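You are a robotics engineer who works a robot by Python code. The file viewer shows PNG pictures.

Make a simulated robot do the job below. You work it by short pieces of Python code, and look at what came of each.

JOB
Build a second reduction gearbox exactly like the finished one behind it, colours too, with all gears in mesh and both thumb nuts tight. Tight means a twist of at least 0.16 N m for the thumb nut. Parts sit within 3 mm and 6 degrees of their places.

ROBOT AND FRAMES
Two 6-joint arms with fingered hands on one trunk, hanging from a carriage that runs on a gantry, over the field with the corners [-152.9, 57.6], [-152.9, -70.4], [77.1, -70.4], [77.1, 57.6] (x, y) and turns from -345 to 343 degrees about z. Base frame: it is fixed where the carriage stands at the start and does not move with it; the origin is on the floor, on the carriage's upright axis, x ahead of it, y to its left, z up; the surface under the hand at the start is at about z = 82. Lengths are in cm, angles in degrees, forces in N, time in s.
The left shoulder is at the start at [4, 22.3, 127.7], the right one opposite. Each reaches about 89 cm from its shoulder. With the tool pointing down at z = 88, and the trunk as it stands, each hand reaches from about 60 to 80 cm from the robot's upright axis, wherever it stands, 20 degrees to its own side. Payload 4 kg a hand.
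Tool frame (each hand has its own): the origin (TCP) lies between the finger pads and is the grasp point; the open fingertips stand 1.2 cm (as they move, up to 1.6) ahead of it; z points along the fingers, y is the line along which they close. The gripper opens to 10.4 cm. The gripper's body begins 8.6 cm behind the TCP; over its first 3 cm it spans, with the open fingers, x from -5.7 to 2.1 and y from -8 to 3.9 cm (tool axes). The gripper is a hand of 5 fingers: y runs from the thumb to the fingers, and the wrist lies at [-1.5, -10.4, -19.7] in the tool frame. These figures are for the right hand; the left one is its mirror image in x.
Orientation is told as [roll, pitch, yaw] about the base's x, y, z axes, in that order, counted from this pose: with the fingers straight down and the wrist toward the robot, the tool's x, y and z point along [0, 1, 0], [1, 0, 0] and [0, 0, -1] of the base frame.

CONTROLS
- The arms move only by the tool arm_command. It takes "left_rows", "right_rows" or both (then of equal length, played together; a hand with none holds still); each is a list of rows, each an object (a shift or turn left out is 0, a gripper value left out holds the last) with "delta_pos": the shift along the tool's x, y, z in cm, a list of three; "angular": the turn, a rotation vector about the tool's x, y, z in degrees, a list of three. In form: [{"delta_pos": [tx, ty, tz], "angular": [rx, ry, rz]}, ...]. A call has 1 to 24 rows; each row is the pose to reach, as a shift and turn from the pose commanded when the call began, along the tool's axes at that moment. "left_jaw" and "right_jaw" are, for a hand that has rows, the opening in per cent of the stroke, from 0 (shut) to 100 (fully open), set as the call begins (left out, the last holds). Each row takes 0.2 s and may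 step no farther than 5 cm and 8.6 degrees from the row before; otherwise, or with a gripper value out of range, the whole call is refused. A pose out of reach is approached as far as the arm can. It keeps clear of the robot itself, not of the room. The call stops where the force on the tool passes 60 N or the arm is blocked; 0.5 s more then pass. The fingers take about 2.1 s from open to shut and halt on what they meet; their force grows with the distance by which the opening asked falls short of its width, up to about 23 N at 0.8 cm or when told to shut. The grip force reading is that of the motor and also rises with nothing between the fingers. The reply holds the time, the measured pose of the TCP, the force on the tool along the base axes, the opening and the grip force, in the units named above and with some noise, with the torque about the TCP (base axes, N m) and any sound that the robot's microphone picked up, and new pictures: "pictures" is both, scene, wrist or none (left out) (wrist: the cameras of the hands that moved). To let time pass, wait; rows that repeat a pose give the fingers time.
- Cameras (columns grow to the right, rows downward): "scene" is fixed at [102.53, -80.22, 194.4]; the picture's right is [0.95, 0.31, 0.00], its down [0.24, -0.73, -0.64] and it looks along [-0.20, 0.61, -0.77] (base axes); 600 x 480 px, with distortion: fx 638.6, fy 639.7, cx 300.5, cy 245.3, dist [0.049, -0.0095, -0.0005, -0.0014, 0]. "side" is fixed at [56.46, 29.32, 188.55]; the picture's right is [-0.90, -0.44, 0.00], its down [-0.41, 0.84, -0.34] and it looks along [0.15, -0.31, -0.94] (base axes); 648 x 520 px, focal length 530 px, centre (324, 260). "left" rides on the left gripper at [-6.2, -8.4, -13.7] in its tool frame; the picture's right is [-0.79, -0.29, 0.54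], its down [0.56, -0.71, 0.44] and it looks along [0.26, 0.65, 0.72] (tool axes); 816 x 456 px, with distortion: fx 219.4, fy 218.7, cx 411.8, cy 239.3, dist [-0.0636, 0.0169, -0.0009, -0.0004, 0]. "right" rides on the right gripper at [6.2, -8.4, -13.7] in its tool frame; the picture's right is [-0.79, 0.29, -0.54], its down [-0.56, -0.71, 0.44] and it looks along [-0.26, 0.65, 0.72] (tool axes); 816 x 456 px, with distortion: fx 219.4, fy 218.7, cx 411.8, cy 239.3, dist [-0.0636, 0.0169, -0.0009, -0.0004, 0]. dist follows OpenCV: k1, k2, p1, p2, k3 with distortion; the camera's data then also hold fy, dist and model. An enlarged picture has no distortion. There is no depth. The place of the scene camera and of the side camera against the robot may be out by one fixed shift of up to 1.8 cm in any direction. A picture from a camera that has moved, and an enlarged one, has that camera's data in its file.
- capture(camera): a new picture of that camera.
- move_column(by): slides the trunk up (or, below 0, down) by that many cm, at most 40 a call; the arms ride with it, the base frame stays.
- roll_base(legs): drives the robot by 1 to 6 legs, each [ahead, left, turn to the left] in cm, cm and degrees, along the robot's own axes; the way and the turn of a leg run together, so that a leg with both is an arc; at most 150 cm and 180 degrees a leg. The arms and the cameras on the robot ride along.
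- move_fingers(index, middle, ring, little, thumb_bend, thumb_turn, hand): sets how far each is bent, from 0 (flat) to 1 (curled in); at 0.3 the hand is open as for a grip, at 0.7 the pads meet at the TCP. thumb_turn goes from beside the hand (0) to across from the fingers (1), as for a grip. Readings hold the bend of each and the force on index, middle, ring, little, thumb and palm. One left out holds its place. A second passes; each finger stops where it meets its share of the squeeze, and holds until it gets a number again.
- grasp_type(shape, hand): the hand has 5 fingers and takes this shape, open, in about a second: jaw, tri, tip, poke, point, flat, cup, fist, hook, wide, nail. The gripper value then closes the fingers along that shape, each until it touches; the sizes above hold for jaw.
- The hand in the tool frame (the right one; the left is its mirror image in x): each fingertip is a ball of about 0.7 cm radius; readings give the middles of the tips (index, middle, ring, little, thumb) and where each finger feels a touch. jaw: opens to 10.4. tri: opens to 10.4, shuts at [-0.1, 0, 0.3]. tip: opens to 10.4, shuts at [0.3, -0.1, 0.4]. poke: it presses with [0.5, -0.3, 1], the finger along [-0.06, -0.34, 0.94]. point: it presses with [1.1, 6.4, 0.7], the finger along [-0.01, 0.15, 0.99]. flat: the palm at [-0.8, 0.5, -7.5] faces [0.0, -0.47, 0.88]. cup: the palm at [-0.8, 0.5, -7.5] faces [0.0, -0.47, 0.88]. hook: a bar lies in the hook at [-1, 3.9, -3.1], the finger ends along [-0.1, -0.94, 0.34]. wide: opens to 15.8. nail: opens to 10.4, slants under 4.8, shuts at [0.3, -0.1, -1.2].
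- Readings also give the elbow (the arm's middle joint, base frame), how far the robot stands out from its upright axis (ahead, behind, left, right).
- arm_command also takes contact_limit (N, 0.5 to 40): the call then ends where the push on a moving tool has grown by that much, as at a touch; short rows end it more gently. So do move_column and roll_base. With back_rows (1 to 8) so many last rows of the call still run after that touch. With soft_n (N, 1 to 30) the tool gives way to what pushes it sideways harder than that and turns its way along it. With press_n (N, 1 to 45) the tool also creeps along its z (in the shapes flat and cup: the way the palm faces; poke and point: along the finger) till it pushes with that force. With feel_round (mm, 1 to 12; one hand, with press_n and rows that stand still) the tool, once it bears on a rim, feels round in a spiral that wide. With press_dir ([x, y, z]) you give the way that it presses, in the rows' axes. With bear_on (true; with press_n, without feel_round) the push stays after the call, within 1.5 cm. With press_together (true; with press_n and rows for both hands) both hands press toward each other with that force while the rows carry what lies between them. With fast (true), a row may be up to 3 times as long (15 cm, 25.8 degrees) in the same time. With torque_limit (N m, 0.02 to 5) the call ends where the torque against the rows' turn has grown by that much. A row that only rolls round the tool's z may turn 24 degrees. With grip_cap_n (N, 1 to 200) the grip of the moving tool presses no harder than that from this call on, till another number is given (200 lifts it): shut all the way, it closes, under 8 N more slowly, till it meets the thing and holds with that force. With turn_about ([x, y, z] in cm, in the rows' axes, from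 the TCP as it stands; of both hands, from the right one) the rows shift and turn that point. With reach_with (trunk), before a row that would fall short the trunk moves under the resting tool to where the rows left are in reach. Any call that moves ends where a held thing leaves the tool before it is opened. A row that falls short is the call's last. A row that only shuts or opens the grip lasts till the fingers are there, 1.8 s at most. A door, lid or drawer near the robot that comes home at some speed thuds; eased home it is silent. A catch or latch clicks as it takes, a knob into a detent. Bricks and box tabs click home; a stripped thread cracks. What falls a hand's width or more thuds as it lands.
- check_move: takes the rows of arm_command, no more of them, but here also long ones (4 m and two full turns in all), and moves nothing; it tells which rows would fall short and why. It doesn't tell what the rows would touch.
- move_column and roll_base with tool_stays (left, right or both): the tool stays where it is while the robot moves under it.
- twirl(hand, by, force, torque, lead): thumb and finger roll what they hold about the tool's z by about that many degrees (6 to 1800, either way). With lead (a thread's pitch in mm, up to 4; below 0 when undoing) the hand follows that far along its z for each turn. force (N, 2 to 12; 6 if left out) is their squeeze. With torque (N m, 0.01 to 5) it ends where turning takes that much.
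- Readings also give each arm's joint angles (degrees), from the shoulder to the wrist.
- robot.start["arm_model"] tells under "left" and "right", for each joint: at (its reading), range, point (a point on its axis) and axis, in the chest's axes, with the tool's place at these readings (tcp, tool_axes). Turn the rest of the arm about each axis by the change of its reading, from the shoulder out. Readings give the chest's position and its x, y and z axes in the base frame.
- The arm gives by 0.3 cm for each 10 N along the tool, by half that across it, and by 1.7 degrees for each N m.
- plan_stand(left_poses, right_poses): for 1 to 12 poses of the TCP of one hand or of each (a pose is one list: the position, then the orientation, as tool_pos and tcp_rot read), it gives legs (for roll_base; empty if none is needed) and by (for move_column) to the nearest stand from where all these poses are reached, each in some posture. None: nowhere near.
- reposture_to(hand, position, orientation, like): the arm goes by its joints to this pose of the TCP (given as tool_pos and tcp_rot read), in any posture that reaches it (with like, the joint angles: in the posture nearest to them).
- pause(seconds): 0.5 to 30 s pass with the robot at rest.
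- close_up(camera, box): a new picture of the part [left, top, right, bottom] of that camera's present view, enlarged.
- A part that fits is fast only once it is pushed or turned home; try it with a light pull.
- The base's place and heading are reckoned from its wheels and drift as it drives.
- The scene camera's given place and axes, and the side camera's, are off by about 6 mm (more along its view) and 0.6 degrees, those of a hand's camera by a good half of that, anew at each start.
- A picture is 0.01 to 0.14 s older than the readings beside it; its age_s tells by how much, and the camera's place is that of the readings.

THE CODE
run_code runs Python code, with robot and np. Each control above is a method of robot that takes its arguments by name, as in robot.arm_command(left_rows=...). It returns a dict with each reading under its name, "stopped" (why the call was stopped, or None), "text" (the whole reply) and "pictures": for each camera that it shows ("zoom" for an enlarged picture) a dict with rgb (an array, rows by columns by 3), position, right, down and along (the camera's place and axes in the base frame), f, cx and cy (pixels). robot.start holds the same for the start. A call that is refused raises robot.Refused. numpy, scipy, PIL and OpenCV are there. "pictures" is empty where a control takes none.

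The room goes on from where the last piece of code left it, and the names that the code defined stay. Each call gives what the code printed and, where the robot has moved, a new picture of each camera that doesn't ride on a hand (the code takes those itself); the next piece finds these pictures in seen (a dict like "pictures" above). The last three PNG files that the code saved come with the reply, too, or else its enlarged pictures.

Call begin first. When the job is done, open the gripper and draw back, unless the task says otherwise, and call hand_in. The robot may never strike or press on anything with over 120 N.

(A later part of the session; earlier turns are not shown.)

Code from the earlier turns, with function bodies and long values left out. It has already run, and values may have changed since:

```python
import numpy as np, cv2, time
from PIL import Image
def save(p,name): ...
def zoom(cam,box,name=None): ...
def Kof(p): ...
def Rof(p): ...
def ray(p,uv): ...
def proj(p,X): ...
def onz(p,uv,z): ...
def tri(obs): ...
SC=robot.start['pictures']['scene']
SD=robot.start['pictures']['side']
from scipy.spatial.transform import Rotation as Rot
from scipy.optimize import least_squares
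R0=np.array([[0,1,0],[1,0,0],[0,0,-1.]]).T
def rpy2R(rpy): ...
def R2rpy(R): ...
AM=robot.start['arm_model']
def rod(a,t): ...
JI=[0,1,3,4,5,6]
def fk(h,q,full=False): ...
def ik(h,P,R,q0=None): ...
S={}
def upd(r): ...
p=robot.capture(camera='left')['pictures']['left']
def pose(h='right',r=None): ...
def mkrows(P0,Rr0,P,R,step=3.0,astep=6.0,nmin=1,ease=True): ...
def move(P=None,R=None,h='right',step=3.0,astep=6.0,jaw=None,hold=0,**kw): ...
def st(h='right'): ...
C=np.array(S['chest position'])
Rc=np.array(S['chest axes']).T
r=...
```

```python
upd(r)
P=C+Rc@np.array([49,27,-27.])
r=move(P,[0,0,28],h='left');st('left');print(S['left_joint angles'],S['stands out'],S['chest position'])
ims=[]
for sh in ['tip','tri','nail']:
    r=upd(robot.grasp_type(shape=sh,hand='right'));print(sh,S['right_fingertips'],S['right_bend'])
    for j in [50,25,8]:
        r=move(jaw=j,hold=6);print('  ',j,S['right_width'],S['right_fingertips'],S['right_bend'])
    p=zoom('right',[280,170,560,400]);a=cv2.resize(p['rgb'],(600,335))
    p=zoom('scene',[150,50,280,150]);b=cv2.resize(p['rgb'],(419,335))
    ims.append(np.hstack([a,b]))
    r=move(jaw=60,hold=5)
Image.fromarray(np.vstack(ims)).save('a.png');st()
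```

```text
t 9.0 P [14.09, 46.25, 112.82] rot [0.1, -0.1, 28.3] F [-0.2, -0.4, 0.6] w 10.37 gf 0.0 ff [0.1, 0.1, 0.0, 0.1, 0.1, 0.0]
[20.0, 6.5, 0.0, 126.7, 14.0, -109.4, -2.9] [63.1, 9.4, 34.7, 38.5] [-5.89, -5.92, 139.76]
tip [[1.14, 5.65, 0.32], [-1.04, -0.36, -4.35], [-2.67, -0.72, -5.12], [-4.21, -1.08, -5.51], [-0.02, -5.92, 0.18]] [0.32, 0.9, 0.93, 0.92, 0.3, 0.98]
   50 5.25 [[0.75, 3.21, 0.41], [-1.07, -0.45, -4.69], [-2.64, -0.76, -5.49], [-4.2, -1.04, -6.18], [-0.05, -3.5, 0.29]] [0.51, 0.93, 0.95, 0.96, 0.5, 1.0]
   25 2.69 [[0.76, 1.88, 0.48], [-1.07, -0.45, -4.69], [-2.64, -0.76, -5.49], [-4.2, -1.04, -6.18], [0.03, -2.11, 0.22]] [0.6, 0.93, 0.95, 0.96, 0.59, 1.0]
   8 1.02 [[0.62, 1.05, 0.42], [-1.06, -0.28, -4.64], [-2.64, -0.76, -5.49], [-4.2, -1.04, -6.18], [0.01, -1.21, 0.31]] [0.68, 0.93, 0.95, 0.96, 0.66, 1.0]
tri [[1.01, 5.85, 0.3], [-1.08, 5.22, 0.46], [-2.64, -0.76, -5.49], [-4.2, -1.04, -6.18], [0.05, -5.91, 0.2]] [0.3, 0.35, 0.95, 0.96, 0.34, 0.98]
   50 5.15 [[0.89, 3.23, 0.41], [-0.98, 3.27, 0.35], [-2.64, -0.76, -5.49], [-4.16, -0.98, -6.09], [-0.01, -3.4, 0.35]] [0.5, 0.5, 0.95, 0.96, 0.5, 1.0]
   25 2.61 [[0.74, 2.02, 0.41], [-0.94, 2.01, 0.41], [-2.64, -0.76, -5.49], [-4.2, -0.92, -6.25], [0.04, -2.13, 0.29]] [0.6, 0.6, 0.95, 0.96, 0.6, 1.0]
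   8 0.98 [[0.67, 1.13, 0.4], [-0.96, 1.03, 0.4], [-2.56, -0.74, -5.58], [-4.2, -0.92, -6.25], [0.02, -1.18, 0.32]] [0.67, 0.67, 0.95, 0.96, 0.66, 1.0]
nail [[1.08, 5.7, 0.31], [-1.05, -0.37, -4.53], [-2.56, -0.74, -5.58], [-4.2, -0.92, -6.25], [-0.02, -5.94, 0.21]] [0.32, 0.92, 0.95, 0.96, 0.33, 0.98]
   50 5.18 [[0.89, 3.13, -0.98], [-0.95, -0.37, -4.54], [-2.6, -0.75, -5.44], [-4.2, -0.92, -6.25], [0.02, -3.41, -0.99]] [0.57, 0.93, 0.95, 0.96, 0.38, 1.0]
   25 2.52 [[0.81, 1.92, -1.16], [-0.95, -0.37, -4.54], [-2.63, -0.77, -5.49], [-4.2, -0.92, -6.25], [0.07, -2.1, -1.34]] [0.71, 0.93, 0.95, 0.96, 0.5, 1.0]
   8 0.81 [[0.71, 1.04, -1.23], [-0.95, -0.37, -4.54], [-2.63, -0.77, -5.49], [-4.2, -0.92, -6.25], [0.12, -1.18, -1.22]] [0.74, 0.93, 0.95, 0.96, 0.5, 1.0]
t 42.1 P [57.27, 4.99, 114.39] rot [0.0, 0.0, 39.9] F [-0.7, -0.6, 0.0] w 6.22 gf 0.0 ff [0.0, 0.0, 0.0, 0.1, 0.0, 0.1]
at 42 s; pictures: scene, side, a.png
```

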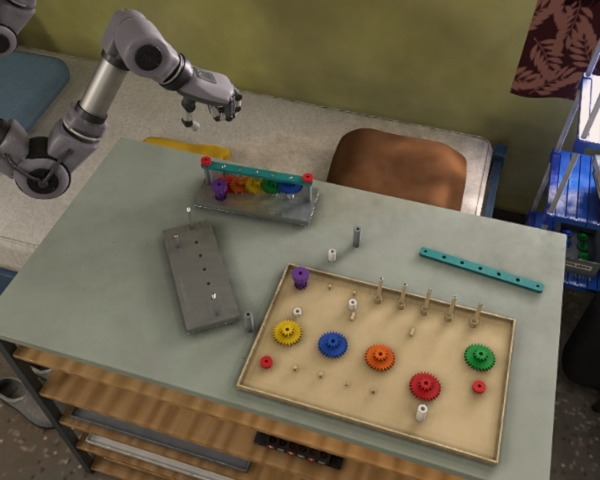

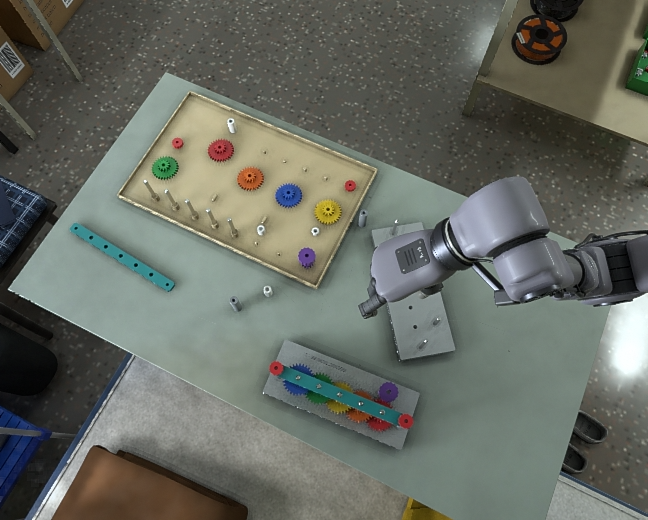

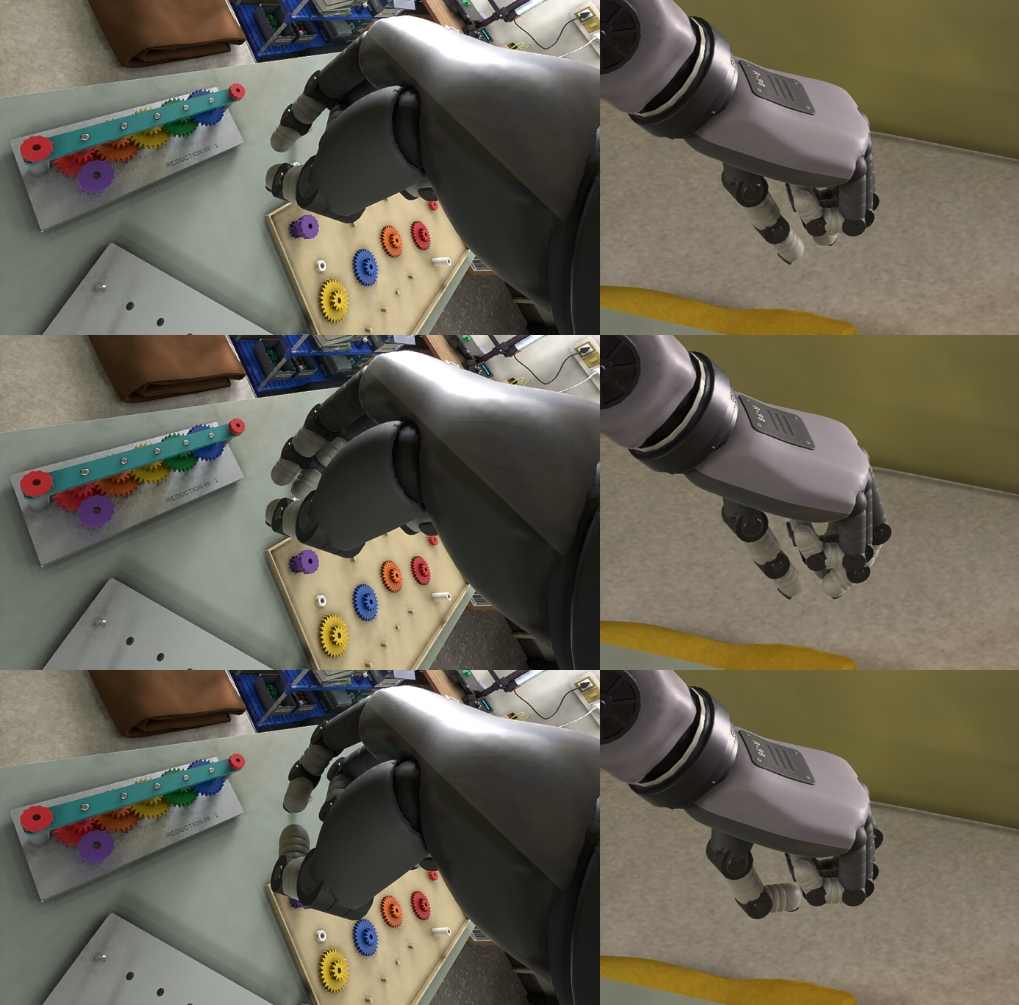

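```python
r=upd(robot.grasp_type(shape='tip',hand='right'))
CAL={'scene':np.zeros(6),'side':np.zeros(6),'right':np.zeros(6),'left':np.zeros(6)}
def corr(p,cam,d=None):
    d=CAL[cam] if d is None else d
    Rn=Rof(p);u,_,vt=np.linalg.svd(Rn);Rn=u@vt
    Rt=Rot.from_rotvec(d[3:6],degrees=True).as_matrix()@Rn
    q=dict(p);q['position']=np.array(p['position'])+Rn.T@d[:3];q['right'],q['down'],q['along']=Rt;q['cam']=cam
    return q
SZ={'scene':(600,480),'side':(648,520),'right':(816,456),'left':(816,456)}
def cap(cam): return robot.capture(camera=cam)['pictures'][cam]
def zoom_at(cam,uv,k=6):
    W,H=SZ[cam];w,h=int(round(W/k)),int(round(H/k))
    l=int(np.clip(round(uv[0]-w/2),0,W-w));t=int(np.clip(round(uv[1]-h/2),0,H-h))
    return zoom(cam,[l,t,l+w,t+h])
def blob(p,uv,rad,search=1.0,chan=None):
    im=np.asarray(p['rgb']).astype(np.float32);g=im.max(2) if chan is None else im[...,chan]
    g=cv2.GaussianBlur(g,(0,0),0.8)
    # find the dark spot near uv
    a=cv2.GaussianBlur(g,(0,0),rad*0.5);b=cv2.GaussianBlur(g,(0,0),rad*1.2);dog=(a-b)/(b+10)
    yy,xx=np.mgrid[:g.shape[0],:g.shape[1]]
    dog[np.hypot(xx-uv[0],yy-uv[1])>search*rad]=9
    y,x=np.unravel_index(np.argmin(dog),dog.shape);c=np.array([x,y],float)
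    from scipy.ndimage import map_coordinates as mc
    for it in range(2):
        an=np.linspace(0,2*np.pi,48,endpoint=False);rs=np.arange(0.3*rad,1.7*rad,0.25)
        X=c[0]+np.outer(np.cos(an),rs);Y=c[1]+np.outer(np.sin(an),rs)
        v=mc(g,[Y,X],order=1,mode='nearest');dv=np.gradient(v,axis=1);k=dv.argmax(1)
        pts=np.c_[X[np.arange(48),k],Y[np.arange(48),k]].astype(np.float32);keep=np.ones(48,bool)
        for j in range(4):
            (cx,cy),(A,B),th=cv2.fitEllipse(pts[keep]);t=np.radians(th)
            d=pts-[cx,cy];u=d@[np.cos(t),np.sin(t)]/(A/2);w=d@[-np.sin(t),np.cos(t)]/(B/2)
            e=np.abs(np.hypot(u,w)-1)*rad;keep=e<=max(np.quantile(e,0.75),0.4)
        c=np.array([cx,cy])
    return c,(A,B,th),float(np.quantile(e,0.75))
LM={'h1':[51.32,0.43,85.5],'h2':[53.69,-2.8,85.5],'h3':[56.04,-6.03,85.5],'h4':[58.42,-9.29,85.5],'h5':[60.75,-12.57,85.5],
 'mn1':[46.77,18.56,93.24],'mn2':[71.13,20.43,93.08],'mk':[51.25,14.91,90.01],'yellow':[77.87,-15,85.45],'blue':[87.49,-14.99,85.65],'orange':[97,-14.88,85.7],'red':[106.5,-18.24,85.66],'green':[115.6,-8.82,85.4],
 'knob':[76.79,-2.83,88.32],'nut1':[76.35,-22.75,84.91],'nut2':[116.32,-15.47,84.86],'br1':[100.53,14.29,84.49],'br2':[125.13,12.26,83.82],'pil1':[70.33,-16.21,89.13],'pil2':[85.21,12.11,89.32]}
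LM={k:np.array(v,float) for k,v in LM.items()}
def tile(p,c,el,rad,txt,sz=130):
    im=np.asarray(p['rgb']).astype(np.uint8);hw=max(rad*3.5,20);s=sz/(2*hw)
    M=np.array([[s,0,sz/2-s*c[0]],[0,s,sz/2-s*c[1]]]);t=cv2.warpAffine(im,M,(sz,sz),flags=cv2.INTER_CUBIC)
    if el is not None: cv2.ellipse(t,((sz/2,sz/2),(el[0]*s,el[1]*s),el[2]),(255,0,255),1)
    cv2.putText(t,txt,(2,12),0,0.4,(255,255,0),1);return t
def sheet(ts,name,n=10):
    ts=list(ts)
    while len(ts)%n: ts.append(np.zeros_like(ts[0]))
    Image.fromarray(np.vstack([np.hstack(ts[i:i+n]) for i in range(0,len(ts),n)])).save(name)
def strip(p): return {k:v for k,v in p.items() if k!='rgb'}
def observe(cam,names,search_cm=1.0):
    full=corr(cap(cam),cam);out=[];ts=[]
    for n in names:
        X=LM[n];c=Rof(full)@(X-full['position'])
        if c[2]<3: continue
        uv=proj(full,X);W,H=SZ[cam]
        if not(12<uv[0]<W-12 and 12<uv[1]<H-12): continue
        p=zoom_at(cam,uv);q=corr(p,cam);u=proj(q,X);rad=0.3*q['f']/c[2]
        try: cc,el,e=blob(p,u,rad,search_cm/0.3)
        except Exception as ex: continue
        out.append(dict(cam=cam,n=n,p=strip(p),uv=cc,el=el,e=e,rad=rad));ts.append(tile(p,cc,el,rad,'%s %.1f'%(n,e)))
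    return out,ts
r=move([40,-20,112],[0,0,20])
oS,t1=observe('scene',LM);oD,t2=observe('side',LM);sheet(t1+t2,'a.png')
```

```text
at 45 s; pictures: scene, side, a.png
```

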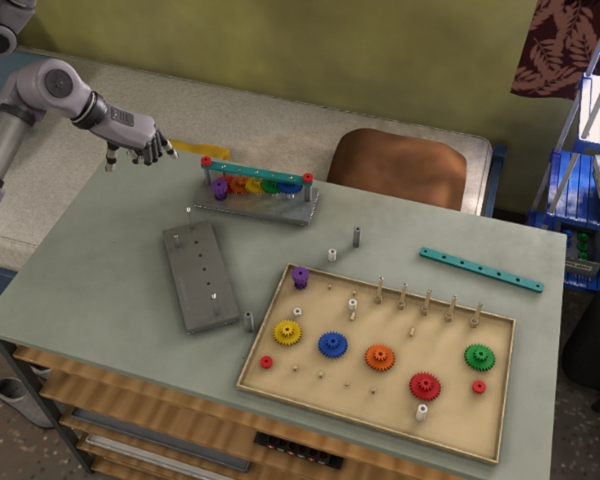

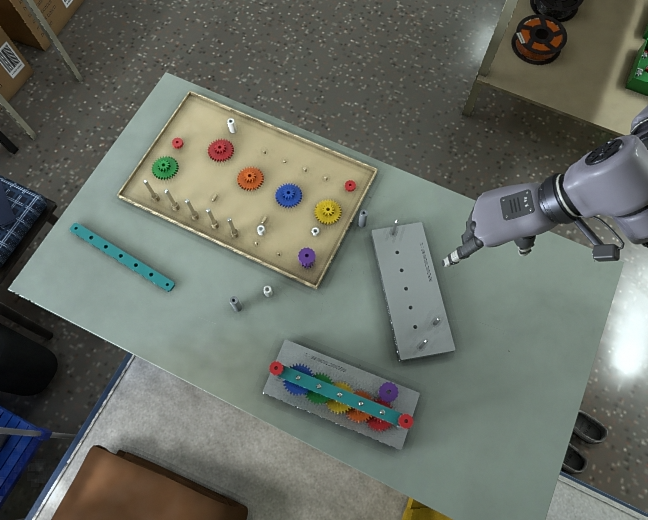

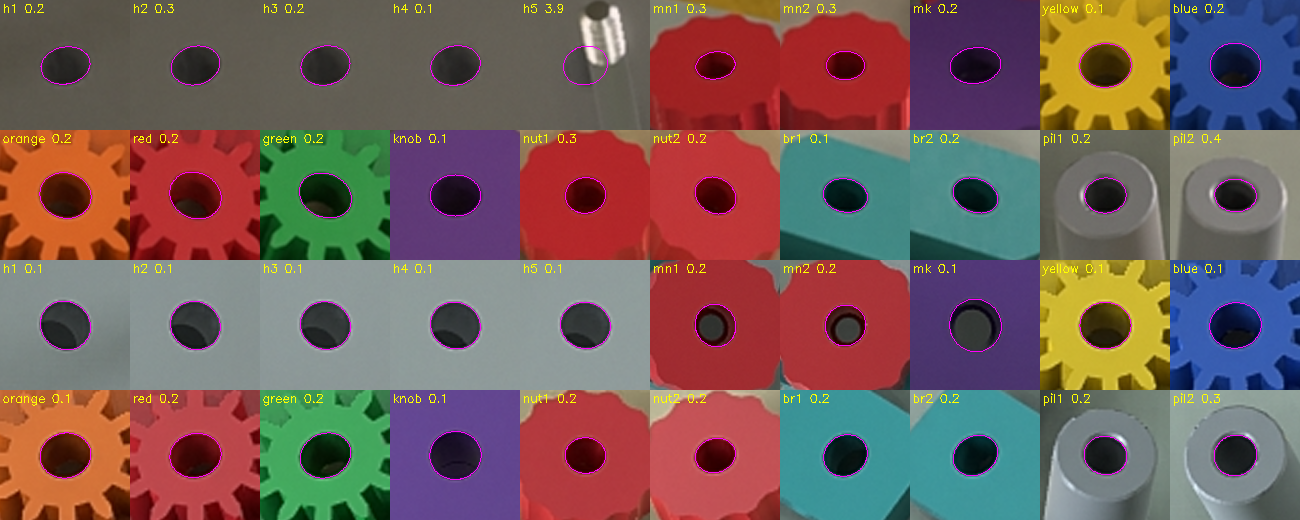

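```python
OBS=[o for o in oS+oD if o['e']<0.6]
def reach(P,rpy,h='right'):
    C=np.array(S['chest position']);Rc=np.array(S['chest axes']).T
    R=rpy2R(rpy) if np.ndim(rpy)==1 else rpy
    q,e,m=ik(h,Rc.T@(np.array(P)-C),Rc.T@R,S[h+'_joint angles']);return q,e,m
poses=[([52,-20,104],[0,0,20]),([60,-18,102],[0,0,0]),([66,-8,102],[0,0,35]),([62,0,103],[0,0,60]),([58,-4,100],[0,15,36]),([56,6,103],[15,0,40]),([68,-20,102],[0,-15,-15]),([64,-10,100],[-15,0,36])]
for P,a in poses: print(P,a,reach(P,a))
names=['h1','h2','h3','h4','h5','mn1','mn2','mk','yellow','blue','orange','knob','nut1','pil1','pil2']
r=move(*poses[0]);r=upd(robot.pause(seconds=1));st()
o,t=observe('right',names,2.0);sheet(t,'a.png');save(cap('right'),'b.png')
```

```text
[52, -20, 104] [0, 0, 20] (array([-43.74,  83.66,   0.  , 134.62,  27.53, -46.9 ,  74.56]), np.float64(13.330797907780145), np.float64(9.377102254839258))
[60, -18, 102] [0, 0, 0] (array([-12.68,  51.77,   0.  , 115.68,  17.63, -75.53,  63.13]), np.float64(0.0006400346124643155), np.float64(28.321928684417088))
[66, -8, 102] [0, 0, 35] (array([ 12.23,  36.78,   0.  ,  98.01,  31.8 , -72.12,  10.01]), np.float64(7.59317505877153e-05), np.float64(42.88141204669731))
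[62, 0, 103] [0, 0, 60] (array([ 19.07,  28.45,   0.  ,  98.59,  39.57, -80.68, -13.96]), np.float64(8.935040994940319e-05), np.float64(34.316486424986806))
[58, -4, 100] [0, 15, 36] (array([ 16.39,  22.69,   0.  , 100.94,  21.16, -94.64,   7.8 ]), np.float64(0.00037569722507316234), np.float64(20.360809208111775))
[56, 6, 103] [15, 0, 40] (array([ 15.43,  17.81,   0.  , 106.42,  28.53, -82.28,  12.63]), np.float64(0.0005425547262108447), np.float64(32.71939580996248))
[68, -20, 102] [0, -15, -15] (array([ -0.64,  38.06,   0.  ,  99.25,  -7.96, -71.84,  65.76]), np.float64(0.0032556576655103976), np.float64(43.15901964035534))
[64, -10, 100] [-15, 0, 36] (array([  6.74,  30.19,   0.  , 102.66,  12.41, -72.91,   5.5 ]), np.float64(0.00012949885591155842), np.float64(41.33621159527708))
t 47.0 P [48.39, -8.8, 112.62] rot [-0.2, 0.0, 29.0] F [0.7, -0.7, -0.2] w 10.4 gf 0.0 ff [0.0, 0.0, 0.1, 0.1, 0.0, 0.0]
at 47 s; pictures: scene, side, a.png, b.png
```

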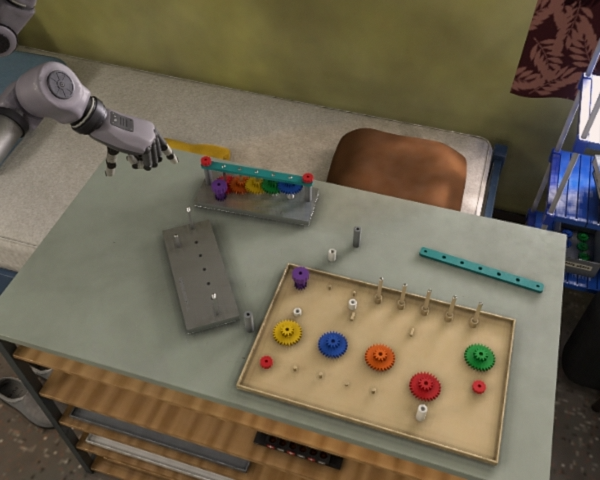

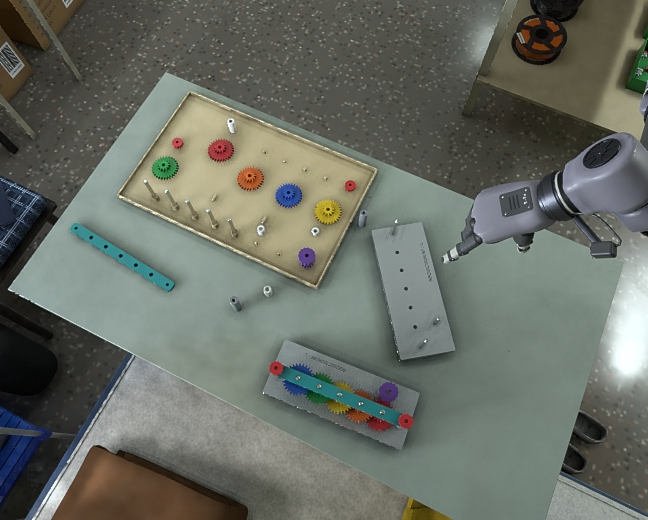

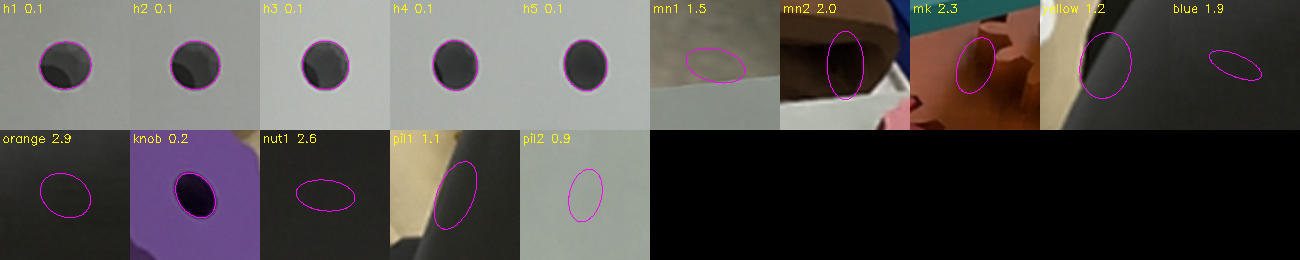

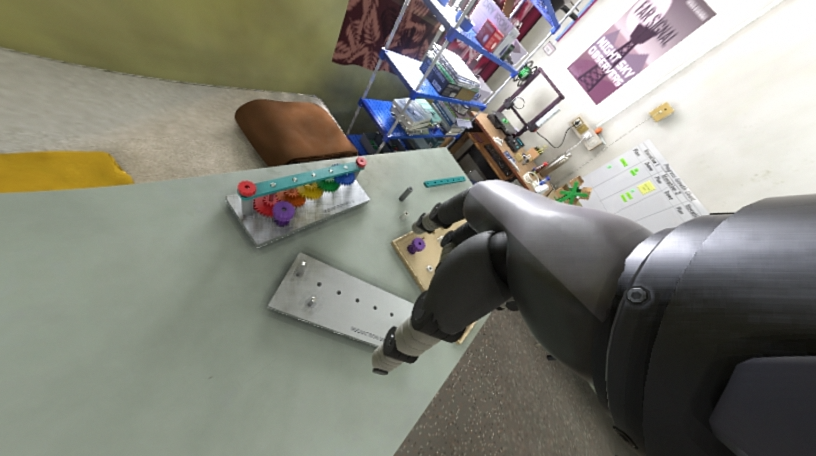

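```python
OBS+=[x for x in o if x['e']<0.4]
print([ (x['n'],onz(x['p'],x['uv'],83.6)) for x in o if x['e']<0.4])
def move(P=None,R=None,h='right',step=3.0,astep=6.0,jaw=None,hold=0,chk=True,**kw):
    P0,Rr0=pose(h)
    P=P0 if P is None else np.array(P,float);R=Rr0 if R is None else (rpy2R(R) if np.ndim(R)==1 else R)
    if chk:
        q,e,m=reach(P,R,h)
        if e>0.1 or m<1: raise Exception('unreachable %s %s %s'%(q,e,m))
    for k in range(6):
        P0,Rr0=pose(h)
        rows=mkrows(P0,Rr0,P,R,step,astep);last=len(rows)+hold<=24
        rows=rows+[rows[-1]]*hold if last else rows[:20]
        a={h+'_rows':rows}
        if jaw is not None: a[h+'_jaw']=jaw
        r=upd(robot.arm_command(**a,**kw))
        if last or r['stopped']: break
    P1,R1=pose(h)
    if not r['stopped'] and not kw and np.linalg.norm(P1-P)>0.5: print('WARN short by',P1-P)
    return r
print(S['text'][-600:])
r=move(*poses[2]);r=upd(robot.pause(seconds=1));st();print(S['chest position'])
p=cap('right');im=p['rgb'].copy()
for n in LM:
    u=proj(p,LM[n]+[0,0,-2]);cv2.circle(im,(int(u[0]),int(u[1])),3,(255,0,255),1)
Image.fromarray(im).resize((1632,912),Image.BICUBIC).save('a.png')
```

```text
[('h1', array([52.2, -1.4, 83.6])), ('h2', array([54.57, -4.68, 83.6 ])), ('h3', array([56.95, -7.94, 83.6 ])), ('h4', array([ 59.32, -11.22,  83.6 ])), ('h5', array([ 61.69, -14.5 ,  83.6 ])), ('knob', array([80.76, -4.47, 83.6 ]))]
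grasp_force: 0.0
right_shape: tip
right_bend: [0.31, 0.93, 0.95, 0.96, 0.3, 0.97]
right_finger forces: [0.0, 0.0, 0.1, 0.1, 0.0, 0.0]
right_fingertips: [[1.09, 5.75, 0.29], [-0.95, -0.37, -4.54], [-2.63, -0.77, -5.49], [-4.2, -0.92, -6.25], [0.0, -5.94, 0.23]]
right_joint angles: [-16.0, 67.8, 0.0, 143.7, 31.8, -78.7, 60.9]
right_elbow: [31.29, -44.96, 126.28]
trunk travel left (down, up): [-57.0, 23.0]
robot x, y, heading: [-5.84, -6.25, 39.9]
stands out: [56.9, 9.4, 34.7, 62.1]
chest position: [-5.88, -5.93, 139.77]
chest axes: [[0.7662, 0.6426, 0.0], [-0.6426, 0.7662, 0.0], [0.0, 0.0, 1.0]]
t 49.8 P [66.03, -8.09, 101.9] rot [-0.1, 0.1, 34.8] F [-0.6, 0.5, 0.2] w 10.4 gf 0.0 ff [0.0, 0.0, 0.0, 0.0, 0.1, 0.0]
[-5.88, -5.93, 139.8]
at 50 s; pictures: scene, side, a.png
```

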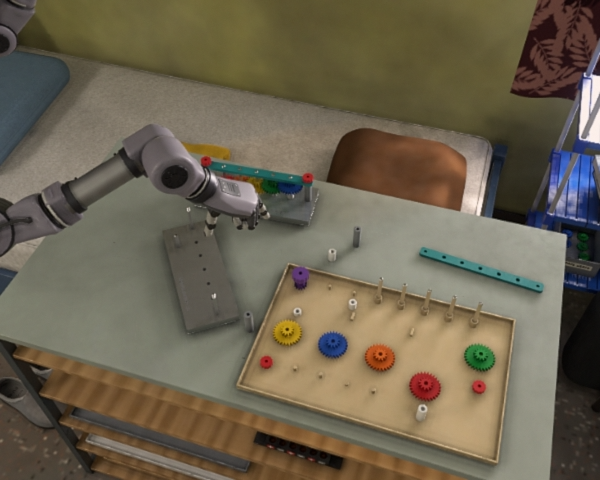

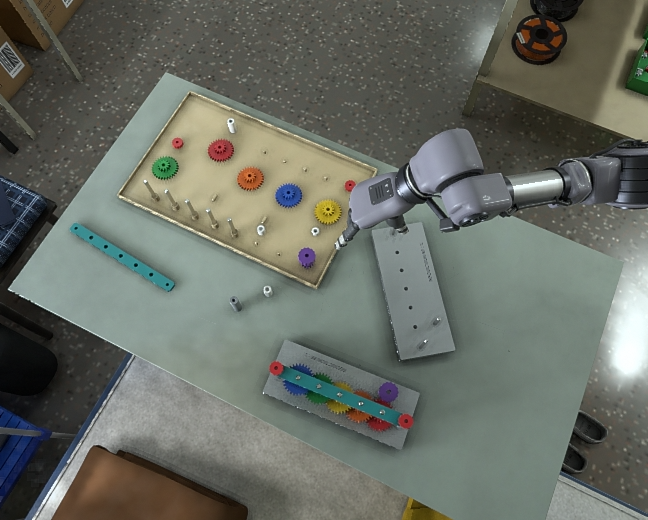

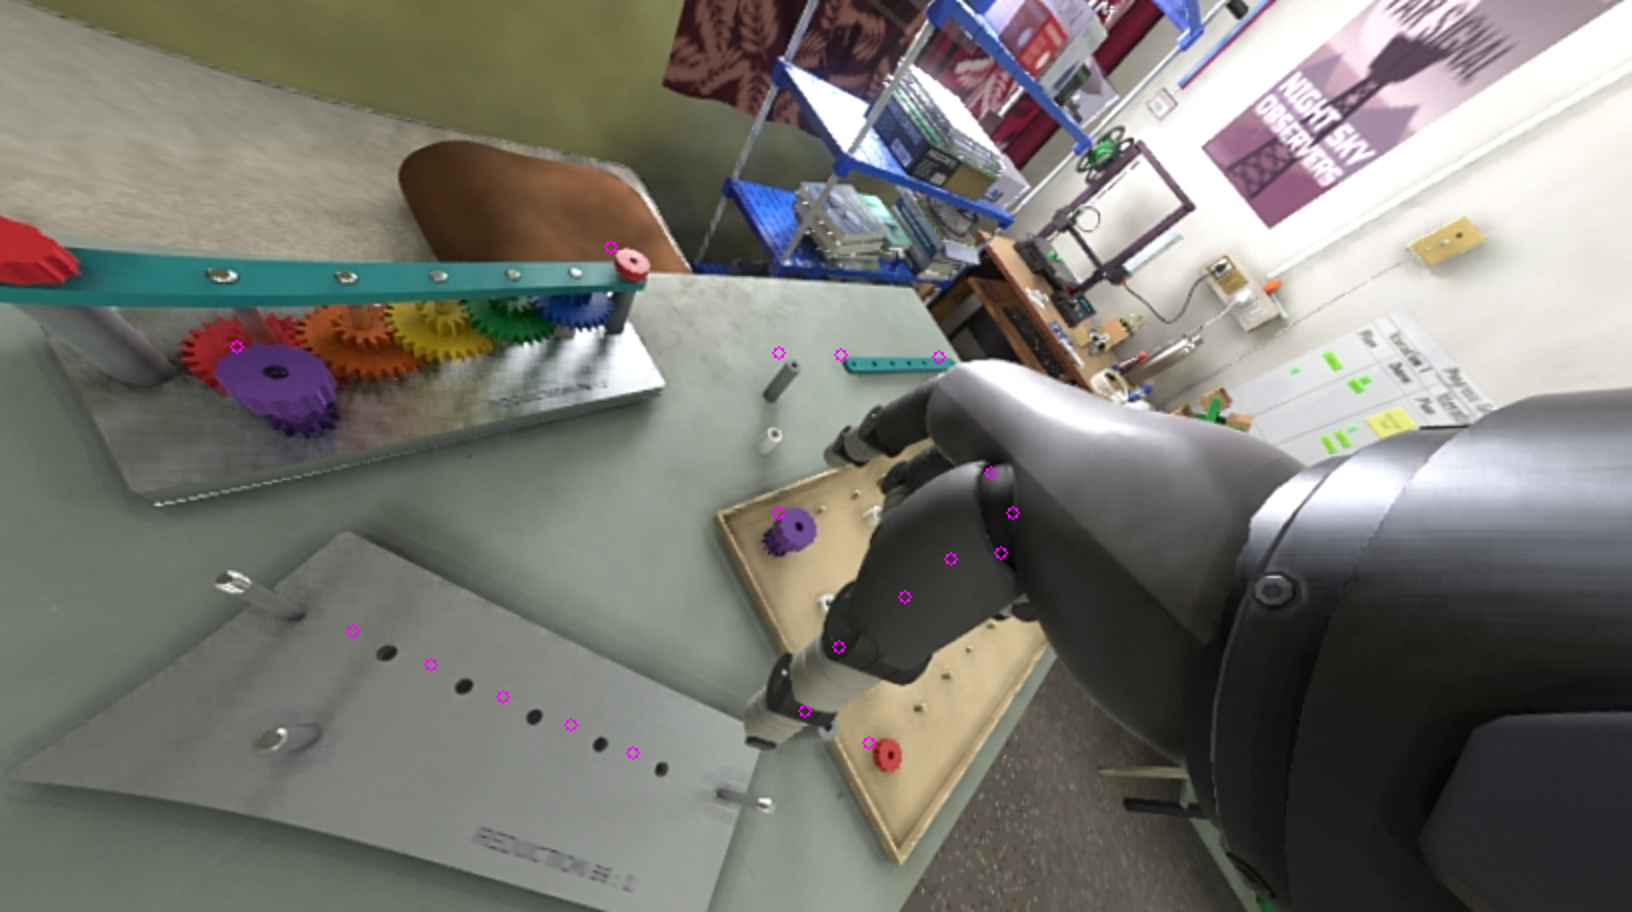

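```python
for n in LM: LM[n]=LM[n]+[0.9,-1.9,-1.9]
def BA(obs,cams=('scene','side','right'),show=True):
    ns=sorted({o['n'] for o in obs if sum(x['n']==o['n'] for x in obs)>=2});obs=[o for o in obs if o['n'] in ns]
    x0=np.r_[np.concatenate([CAL[c] for c in cams]),np.concatenate([LM[n] for n in ns])];nc=6*len(cams)
    def res(x):
        out=[]
        for o in obs:
            i=cams.index(o['cam']) if o['cam'] in cams else None
            q=corr(o['p'],o['cam'],x[6*i:6*i+6] if i is not None else None);X=x[nc+3*ns.index(o['n']):][:3]
            c=Rof(q)@(X-q['position']);out+=list((c[:2]/c[2]-(o['uv']-[q['cx'],q['cy']])/q['f'])*c[2]*abs(c[2])/np.linalg.norm(c)/0.02)
        for i,c in enumerate(cams): out+=list(x[6*i:6*i+6]/(np.array([2,2,2,.6,.6,.6]) if c in('scene','side') else np.array([.4]*6)))
        return np.array(out)
    s=least_squares(res,x0,loss='soft_l1',f_scale=2)
    for i,c in enumerate(cams): CAL[c]=s.x[6*i:6*i+6]
    for j,n in enumerate(ns): LM[n]=s.x[nc+3*j:nc+3*j+3]
    e=np.linalg.norm(res(s.x)[:2*len(obs)].reshape(-1,2),axis=1)*0.02
    if show:
        for c in cams: print(c,CAL[c].round(3),'rms cm',np.sqrt(np.mean([x**2 for x,o in zip(e,obs) if o['cam']==c])).round(3))
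        print('worst',[(obs[i]['cam'],obs[i]['n'],round(e[i],2)) for i in np.argsort(-e)[:6]])
    return obs,e
T=[]
def good(o): return o['e']<0.45 and max(o['el'][:2])>1.5*o['rad']
for k in [2,3,5,4,7,6,1]:
    r=move(*poses[k]);r=upd(robot.pause(seconds=1))
    o,t=observe('right',names,0.8)
    OBS+=[x for x in o if good(x)];T+=[y for x,y in zip(o,t) if good(x)]
sheet(T,'a.png',12)
ob,e=BA(OBS)
for n in LM: print(n,LM[n])
```

```text
scene [-0.07  1.71 -1.29  0.38  0.22 -0.33] rms cm 0.008
side [-0.29 -0.67  1.2  -0.41  0.02 -0.32] rms cm 0.008
right [-0.13 -0.07 -0.55  0.17 -0.06 -0.05] rms cm 0.058
worst [('right', 'knob', np.float64(0.17)), ('right', 'yellow', np.float64(0.14)), ('right', 'pil2', np.float64(0.14)), ('right', 'h4', np.float64(0.13)), ('right', 'h5', np.float64(0.13)), ('right', 'h2', np.float64(0.11))]
h1 [51.75 -1.45 83.87]
h2 [54.12 -4.73 83.87]
h3 [56.51 -8.01 83.89]
h4 [ 58.88 -11.28  83.86]
h5 [ 61.25 -14.56  83.86]
mn1 [47.2  16.9  91.51]
mn2 [71.8  18.66 91.56]
mk [51.72 13.16 88.28]
yellow [ 78.65 -17.18  84.06]
blue [ 88.22 -17.03  84.09]
orange [ 97.89 -17.03  84.09]
red [107.51 -20.52  84.12]
green [116.55 -11.04  84.13]
knob [77.48 -4.73 86.7 ]
nut1 [ 76.93 -24.98  83.52]
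nut2 [117.23 -17.71  83.56]
br1 [101.46  12.39  82.75]
br2 [126.01  10.09  82.79]
pil1 [ 70.83 -18.22  87.45]
pil2 [86.02 10.22 87.5 ]
at 66 s; pictures: scene, side, a.png
```

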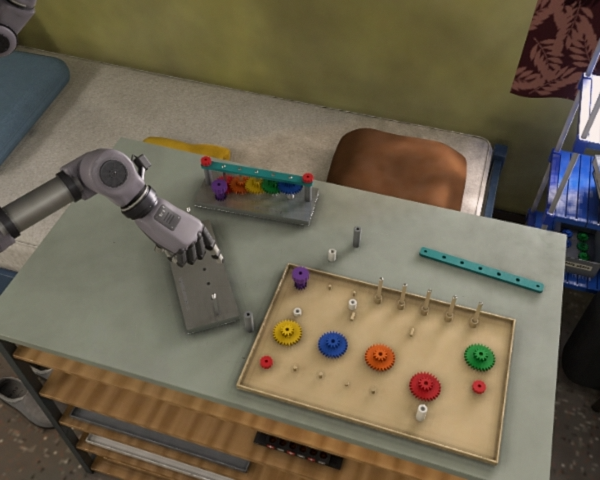

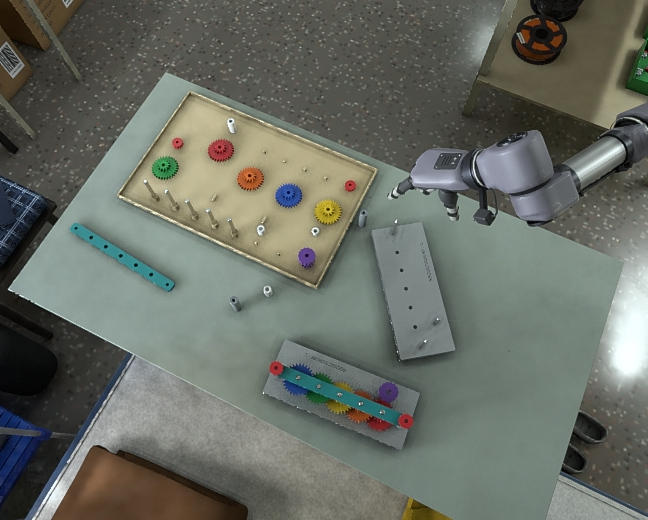

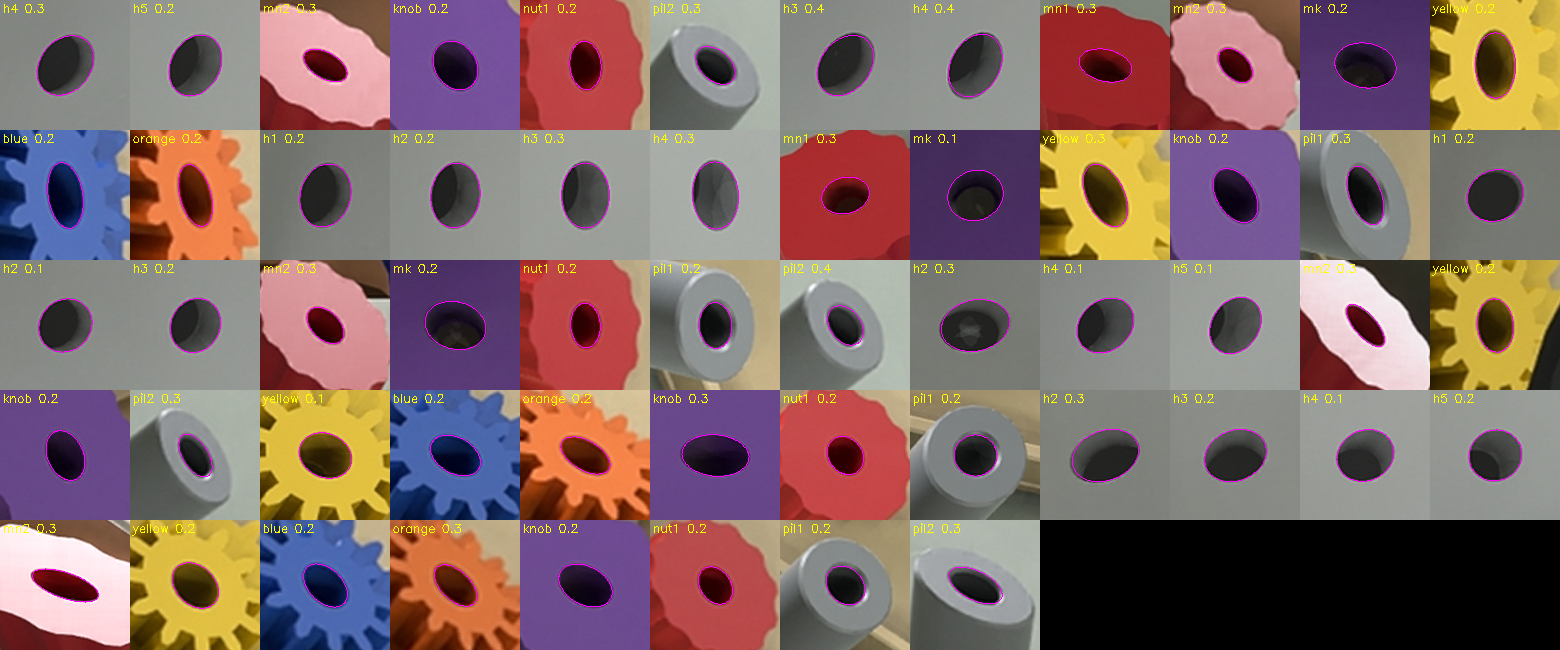

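```python
def vid(o): return tuple(np.round(o['p']['position'],1))
views=sorted({vid(o) for o in ob if o['cam']=='right'})
def BA2(obs,wp=0.05,wr=0.1,intr=True):
    ns=sorted({o['n'] for o in obs});cams=['scene','side','right']
    x0=np.r_[np.concatenate([CAL[c] for c in cams]),np.concatenate([LM[n] for n in ns]),np.zeros(6*len(views)),np.zeros(3)];nc=18;nv=nc+3*len(ns)
    def res(x):
        out=[]
        for o in obs:
            i=cams.index(o['cam']);d=x[6*i:6*i+6].copy()
            if i==2: d+=x[nv+6*views.index(vid(o)):][:6]
            q=corr(o['p'],o['cam'],d);X=x[nc+3*ns.index(o['n']):][:3]
            c=Rof(q)@(X-q['position']);out+=list((c[:2]/c[2]*(1+x[-3+i])-(o['uv']-[q['cx'],q['cy']])/q['f'])*c[2]*abs(c[2])/np.linalg.norm(c)/0.01)
        for i,c in enumerate(cams): out+=list(x[6*i:6*i+6]/(np.array([2,2,2,.6,.6,.6]) if i<2 else np.array([.4]*6)))
        out+=list((x[nv:-3].reshape(-1,6)/([wp]*3+[wr]*3)).ravel());out+=list(x[-3:]/(0.01 if intr else 1e-6))
        return np.array(out)
    s=least_squares(res,x0,x_scale='jac')
    e=np.linalg.norm(res(s.x)[:2*len(obs)].reshape(-1,2),axis=1)*0.01
    for i,c in enumerate(cams): print(c,s.x[6*i:6*i+6].round(3),np.sqrt(np.mean([x**2 for x,o in zip(e,obs) if o['cam']==c])).round(3))
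    print('f',s.x[-3:]*100,'cost',s.cost);print(s.x[nv:-3].reshape(-1,6))
    L={n:s.x[nc+3*j:nc+3*j+3] for j,n in enumerate(ns)}
    print('pitch',np.linalg.norm(L['h5']-L['h1'])/4,L['h1'],L['h5'],[round(L[n][2],2) for n in ['yellow','blue','orange','red','green']])
    return s.x,L
x,L=BA2(ob,intr=False);x2,L2=BA2(ob,intr=True)
```

```text
scene [-0.1   1.86 -1.47  0.37  0.18 -0.27] 0.005
side [-0.21 -0.61  1.17 -0.43  0.09 -0.33] 0.004
right [-0.23  0.02 -0.44  0.12 -0.14 -0.02] 0.006
f [ 0. -0.  0.] cost 25.49265772301127
[[-0.    0.01 -0.02  0.    0.06  0.09]
 [ 0.04 -0.01 -0.    0.01 -0.02  0.  ]
 [-0.02 -0.01  0.03 -0.07 -0.   -0.09]
 [ 0.07 -0.    0.    0.   -0.07  0.04]
 [ 0.04 -0.01 -0.05  0.02 -0.02  0.05]
 [-0.06  0.02 -0.03 -0.01 -0.01 -0.  ]
 [-0.05  0.01  0.09  0.05  0.01 -0.05]
 [-0.02 -0.01 -0.02 -0.01  0.04 -0.04]]
pitch 4.059674796088942 [51.78 -1.46 83.62] [ 61.31 -14.61  83.64] [np.float64(83.87), np.float64(83.89), np.float64(83.91), np.float64(83.94), np.float64(83.97)]
scene [-0.08  1.86 -1.68  0.37  0.19 -0.27] 0.004
side [-0.22 -0.63  1.46 -0.42  0.09 -0.33] 0.004
right [-0.22  0.03 -0.44  0.12 -0.14 -0.02] 0.006
f [ 0.15 -0.26  0.02] cost 25.00737264691962
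[[-0.    0.01 -0.02  0.    0.06  0.09]
 [ 0.04 -0.01  0.    0.02 -0.02  0.  ]
 [-0.02 -0.    0.03 -0.07 -0.   -0.09]
 [ 0.07 -0.    0.    0.   -0.07  0.04]
 [ 0.03 -0.01 -0.05  0.02 -0.02  0.05]
 [-0.06  0.02 -0.03 -0.01 -0.01 -0.  ]
 [-0.05  0.01  0.09  0.05  0.01 -0.05]
 [-0.02 -0.01 -0.02 -0.01  0.05 -0.04]]
pitch 4.05908406551345 [51.78 -1.46 83.62] [ 61.31 -14.61  83.64] [np.float64(83.87), np.float64(83.88), np.float64(83.9), np.float64(83.93), np.float64(83.96)]
at 66 s; pictures: none, as the robot has not moved
```

```python
def BA3(obs,wp=0.05,wr=0.08):
    ns=sorted({o['n'] for o in obs});cams=['scene','side','right']
    x0=np.r_[np.concatenate([CAL[c] for c in cams]),np.concatenate([LM[n] for n in ns]),np.zeros(6*len(views))];nc=18;nv=nc+3*len(ns)
    G=[['h1','h2','h3','h4','h5'],['yellow','blue','orange','red','green'],['nut1','nut2'],['br1','br2'],['pil1','pil2'],['mn1','mn2']]
    def res(x):
        out=[]
        for o in obs:
            i=cams.index(o['cam']);d=x[6*i:6*i+6].copy()
            if i==2: d+=x[nv+6*views.index(vid(o)):][:6]
            q=corr(o['p'],o['cam'],d);X=x[nc+3*ns.index(o['n']):][:3]
            c=Rof(q)@(X-q['position']);out+=list((c[:2]/c[2]-(o['uv']-[q['cx'],q['cy']])/q['f'])*c[2]*abs(c[2])/np.linalg.norm(c)/0.01)
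        for i,c in enumerate(cams): out+=list(x[6*i:6*i+6]/(np.array([2,2,2,.6,.6,.6]) if i<2 else np.array([.4]*6)))
        out+=list((x[nv:].reshape(-1,6)/([wp]*3+[wr]*3)).ravel())
        for g in G:
            z=np.array([x[nc+3*ns.index(n)+2] for n in g]);out+=list((z-z.mean())/0.005)
        return np.array(out)
    s=least_squares(res,x0,x_scale='jac');print(s.cost)
    for i,c in enumerate(cams): CAL[c]=s.x[6*i:6*i+6];print(c,CAL[c].round(3))
    for j,n in enumerate(ns): LM[n]=s.x[nc+3*j:nc+3*j+3];print(n,LM[n])
BA3(ob)
import pickle;pickle.dump((CAL,LM),open('cal.pk','wb'))
SCc=corr(SC,'scene');SDc=corr(SD,'side')
for n,a,b in [('s1',(297.5,311),(315.5,231)),('s2',(352.5,302),(261,228)),('s3',(332,252),(267.5,290)),('s4',(423,408),(230.5,121))]:
    LM[n]=tri([(SCc,a),(SDc,b)])[0]
o1,t1=observe('scene',['s1','s2','s3','s4'],0.6);o2,t2=observe('side',['s1','s2','s3','s4'],0.6)
for a,b in zip(o1,o2):
    X,e=tri([(corr(a['p'],'scene'),a['uv']),(corr(b['p'],'side'),b['uv'])]);LM[a['n']]=X;print(a['n'],X,e,max(b['el'][:2])/b['rad']*.3)
sheet(t1+t2,'a.png',8)
def view(cam,X,hw=3.0,sz=400,k=6):
    # enlarged picture centred on world point X, hw cm each way; returns a camera dict
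    full=corr(cap(cam),cam);X=np.array(X,float);uv=proj(full,X);d=(Rof(full)@(X-full['position']))[2]
    W,H=SZ[cam];kk=max(1,min(k,H/(2.3*hw*full['f']/d)))
    q=corr(zoom_at(cam,uv,kk),cam);c=proj(q,X);s=sz/(2*hw*q['f']/d)
    M=np.array([[s,0,sz/2-s*c[0]],[0,s,sz/2-s*c[1]]])
    q['rgb']=cv2.warpAffine(np.asarray(q['rgb']).astype(np.uint8),M,(sz,sz),flags=cv2.INTER_CUBIC)
    q['cx']=s*q['cx']+M[0,2];q['cy']=s*q['cy']+M[1,2];q['f']=q['f']*s
    return q
def show(ps,name='a.png',n=3): sheet([np.asarray(p['rgb'] if isinstance(p,dict) else p).astype(np.uint8) for p in ps],name,min(n,len(ps)))
V=[view(c,X,5,500) for c in['scene','side'] for X in [(94,-3.7,86.5),(114,-3.7,86.5),(49.3,2,87.5)]]
show(V,'b.png')
```

```text
29.992954413118834
scene [ 0.22  1.77 -1.44  0.42  0.33 -0.33]
side [-0.41 -0.56  1.19 -0.44 -0.04 -0.22]
right [-0.22  0.02 -0.43  0.19 -0.05  0.06]
blue [ 88.29 -17.07  83.82]
br1 [101.54  12.43  82.42]
br2 [126.15  10.16  82.42]
green [116.69 -11.03  83.82]
h1 [51.72 -1.49 83.62]
h2 [54.1  -4.78 83.62]
h3 [56.49 -8.06 83.62]
h4 [ 58.87 -11.35  83.62]
h5 [ 61.26 -14.64  83.62]
knob [77.51 -4.75 86.44]
mk [51.67 13.16 88.04]
mn1 [47.14 16.9  91.27]
mn2 [71.8  18.7  91.27]
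nut1 [ 76.98 -25.05  83.24]
nut2 [117.38 -17.72  83.24]
orange [ 97.99 -17.06  83.82]
pil1 [ 70.87 -18.28  87.2 ]
pil2 [86.06 10.24 87.2 ]
red [107.64 -20.55  83.82]
yellow [ 78.71 -17.24  83.82]
s1 [ 79.1  -11.83  82.88] [0.01, 0.01] 0.8654101729764162
s2 [89.67 -6.78 83.8 ] [0.0, 0.0] 0.8994745520385455
s3 [81.89  4.68 84.28] [0.01, 0.01] 0.897781991320465
s4 [107.97 -26.75  85.62] [0.01, 0.01] 0.8876967644468382
at 66 s; pictures: a.png, b.png
```

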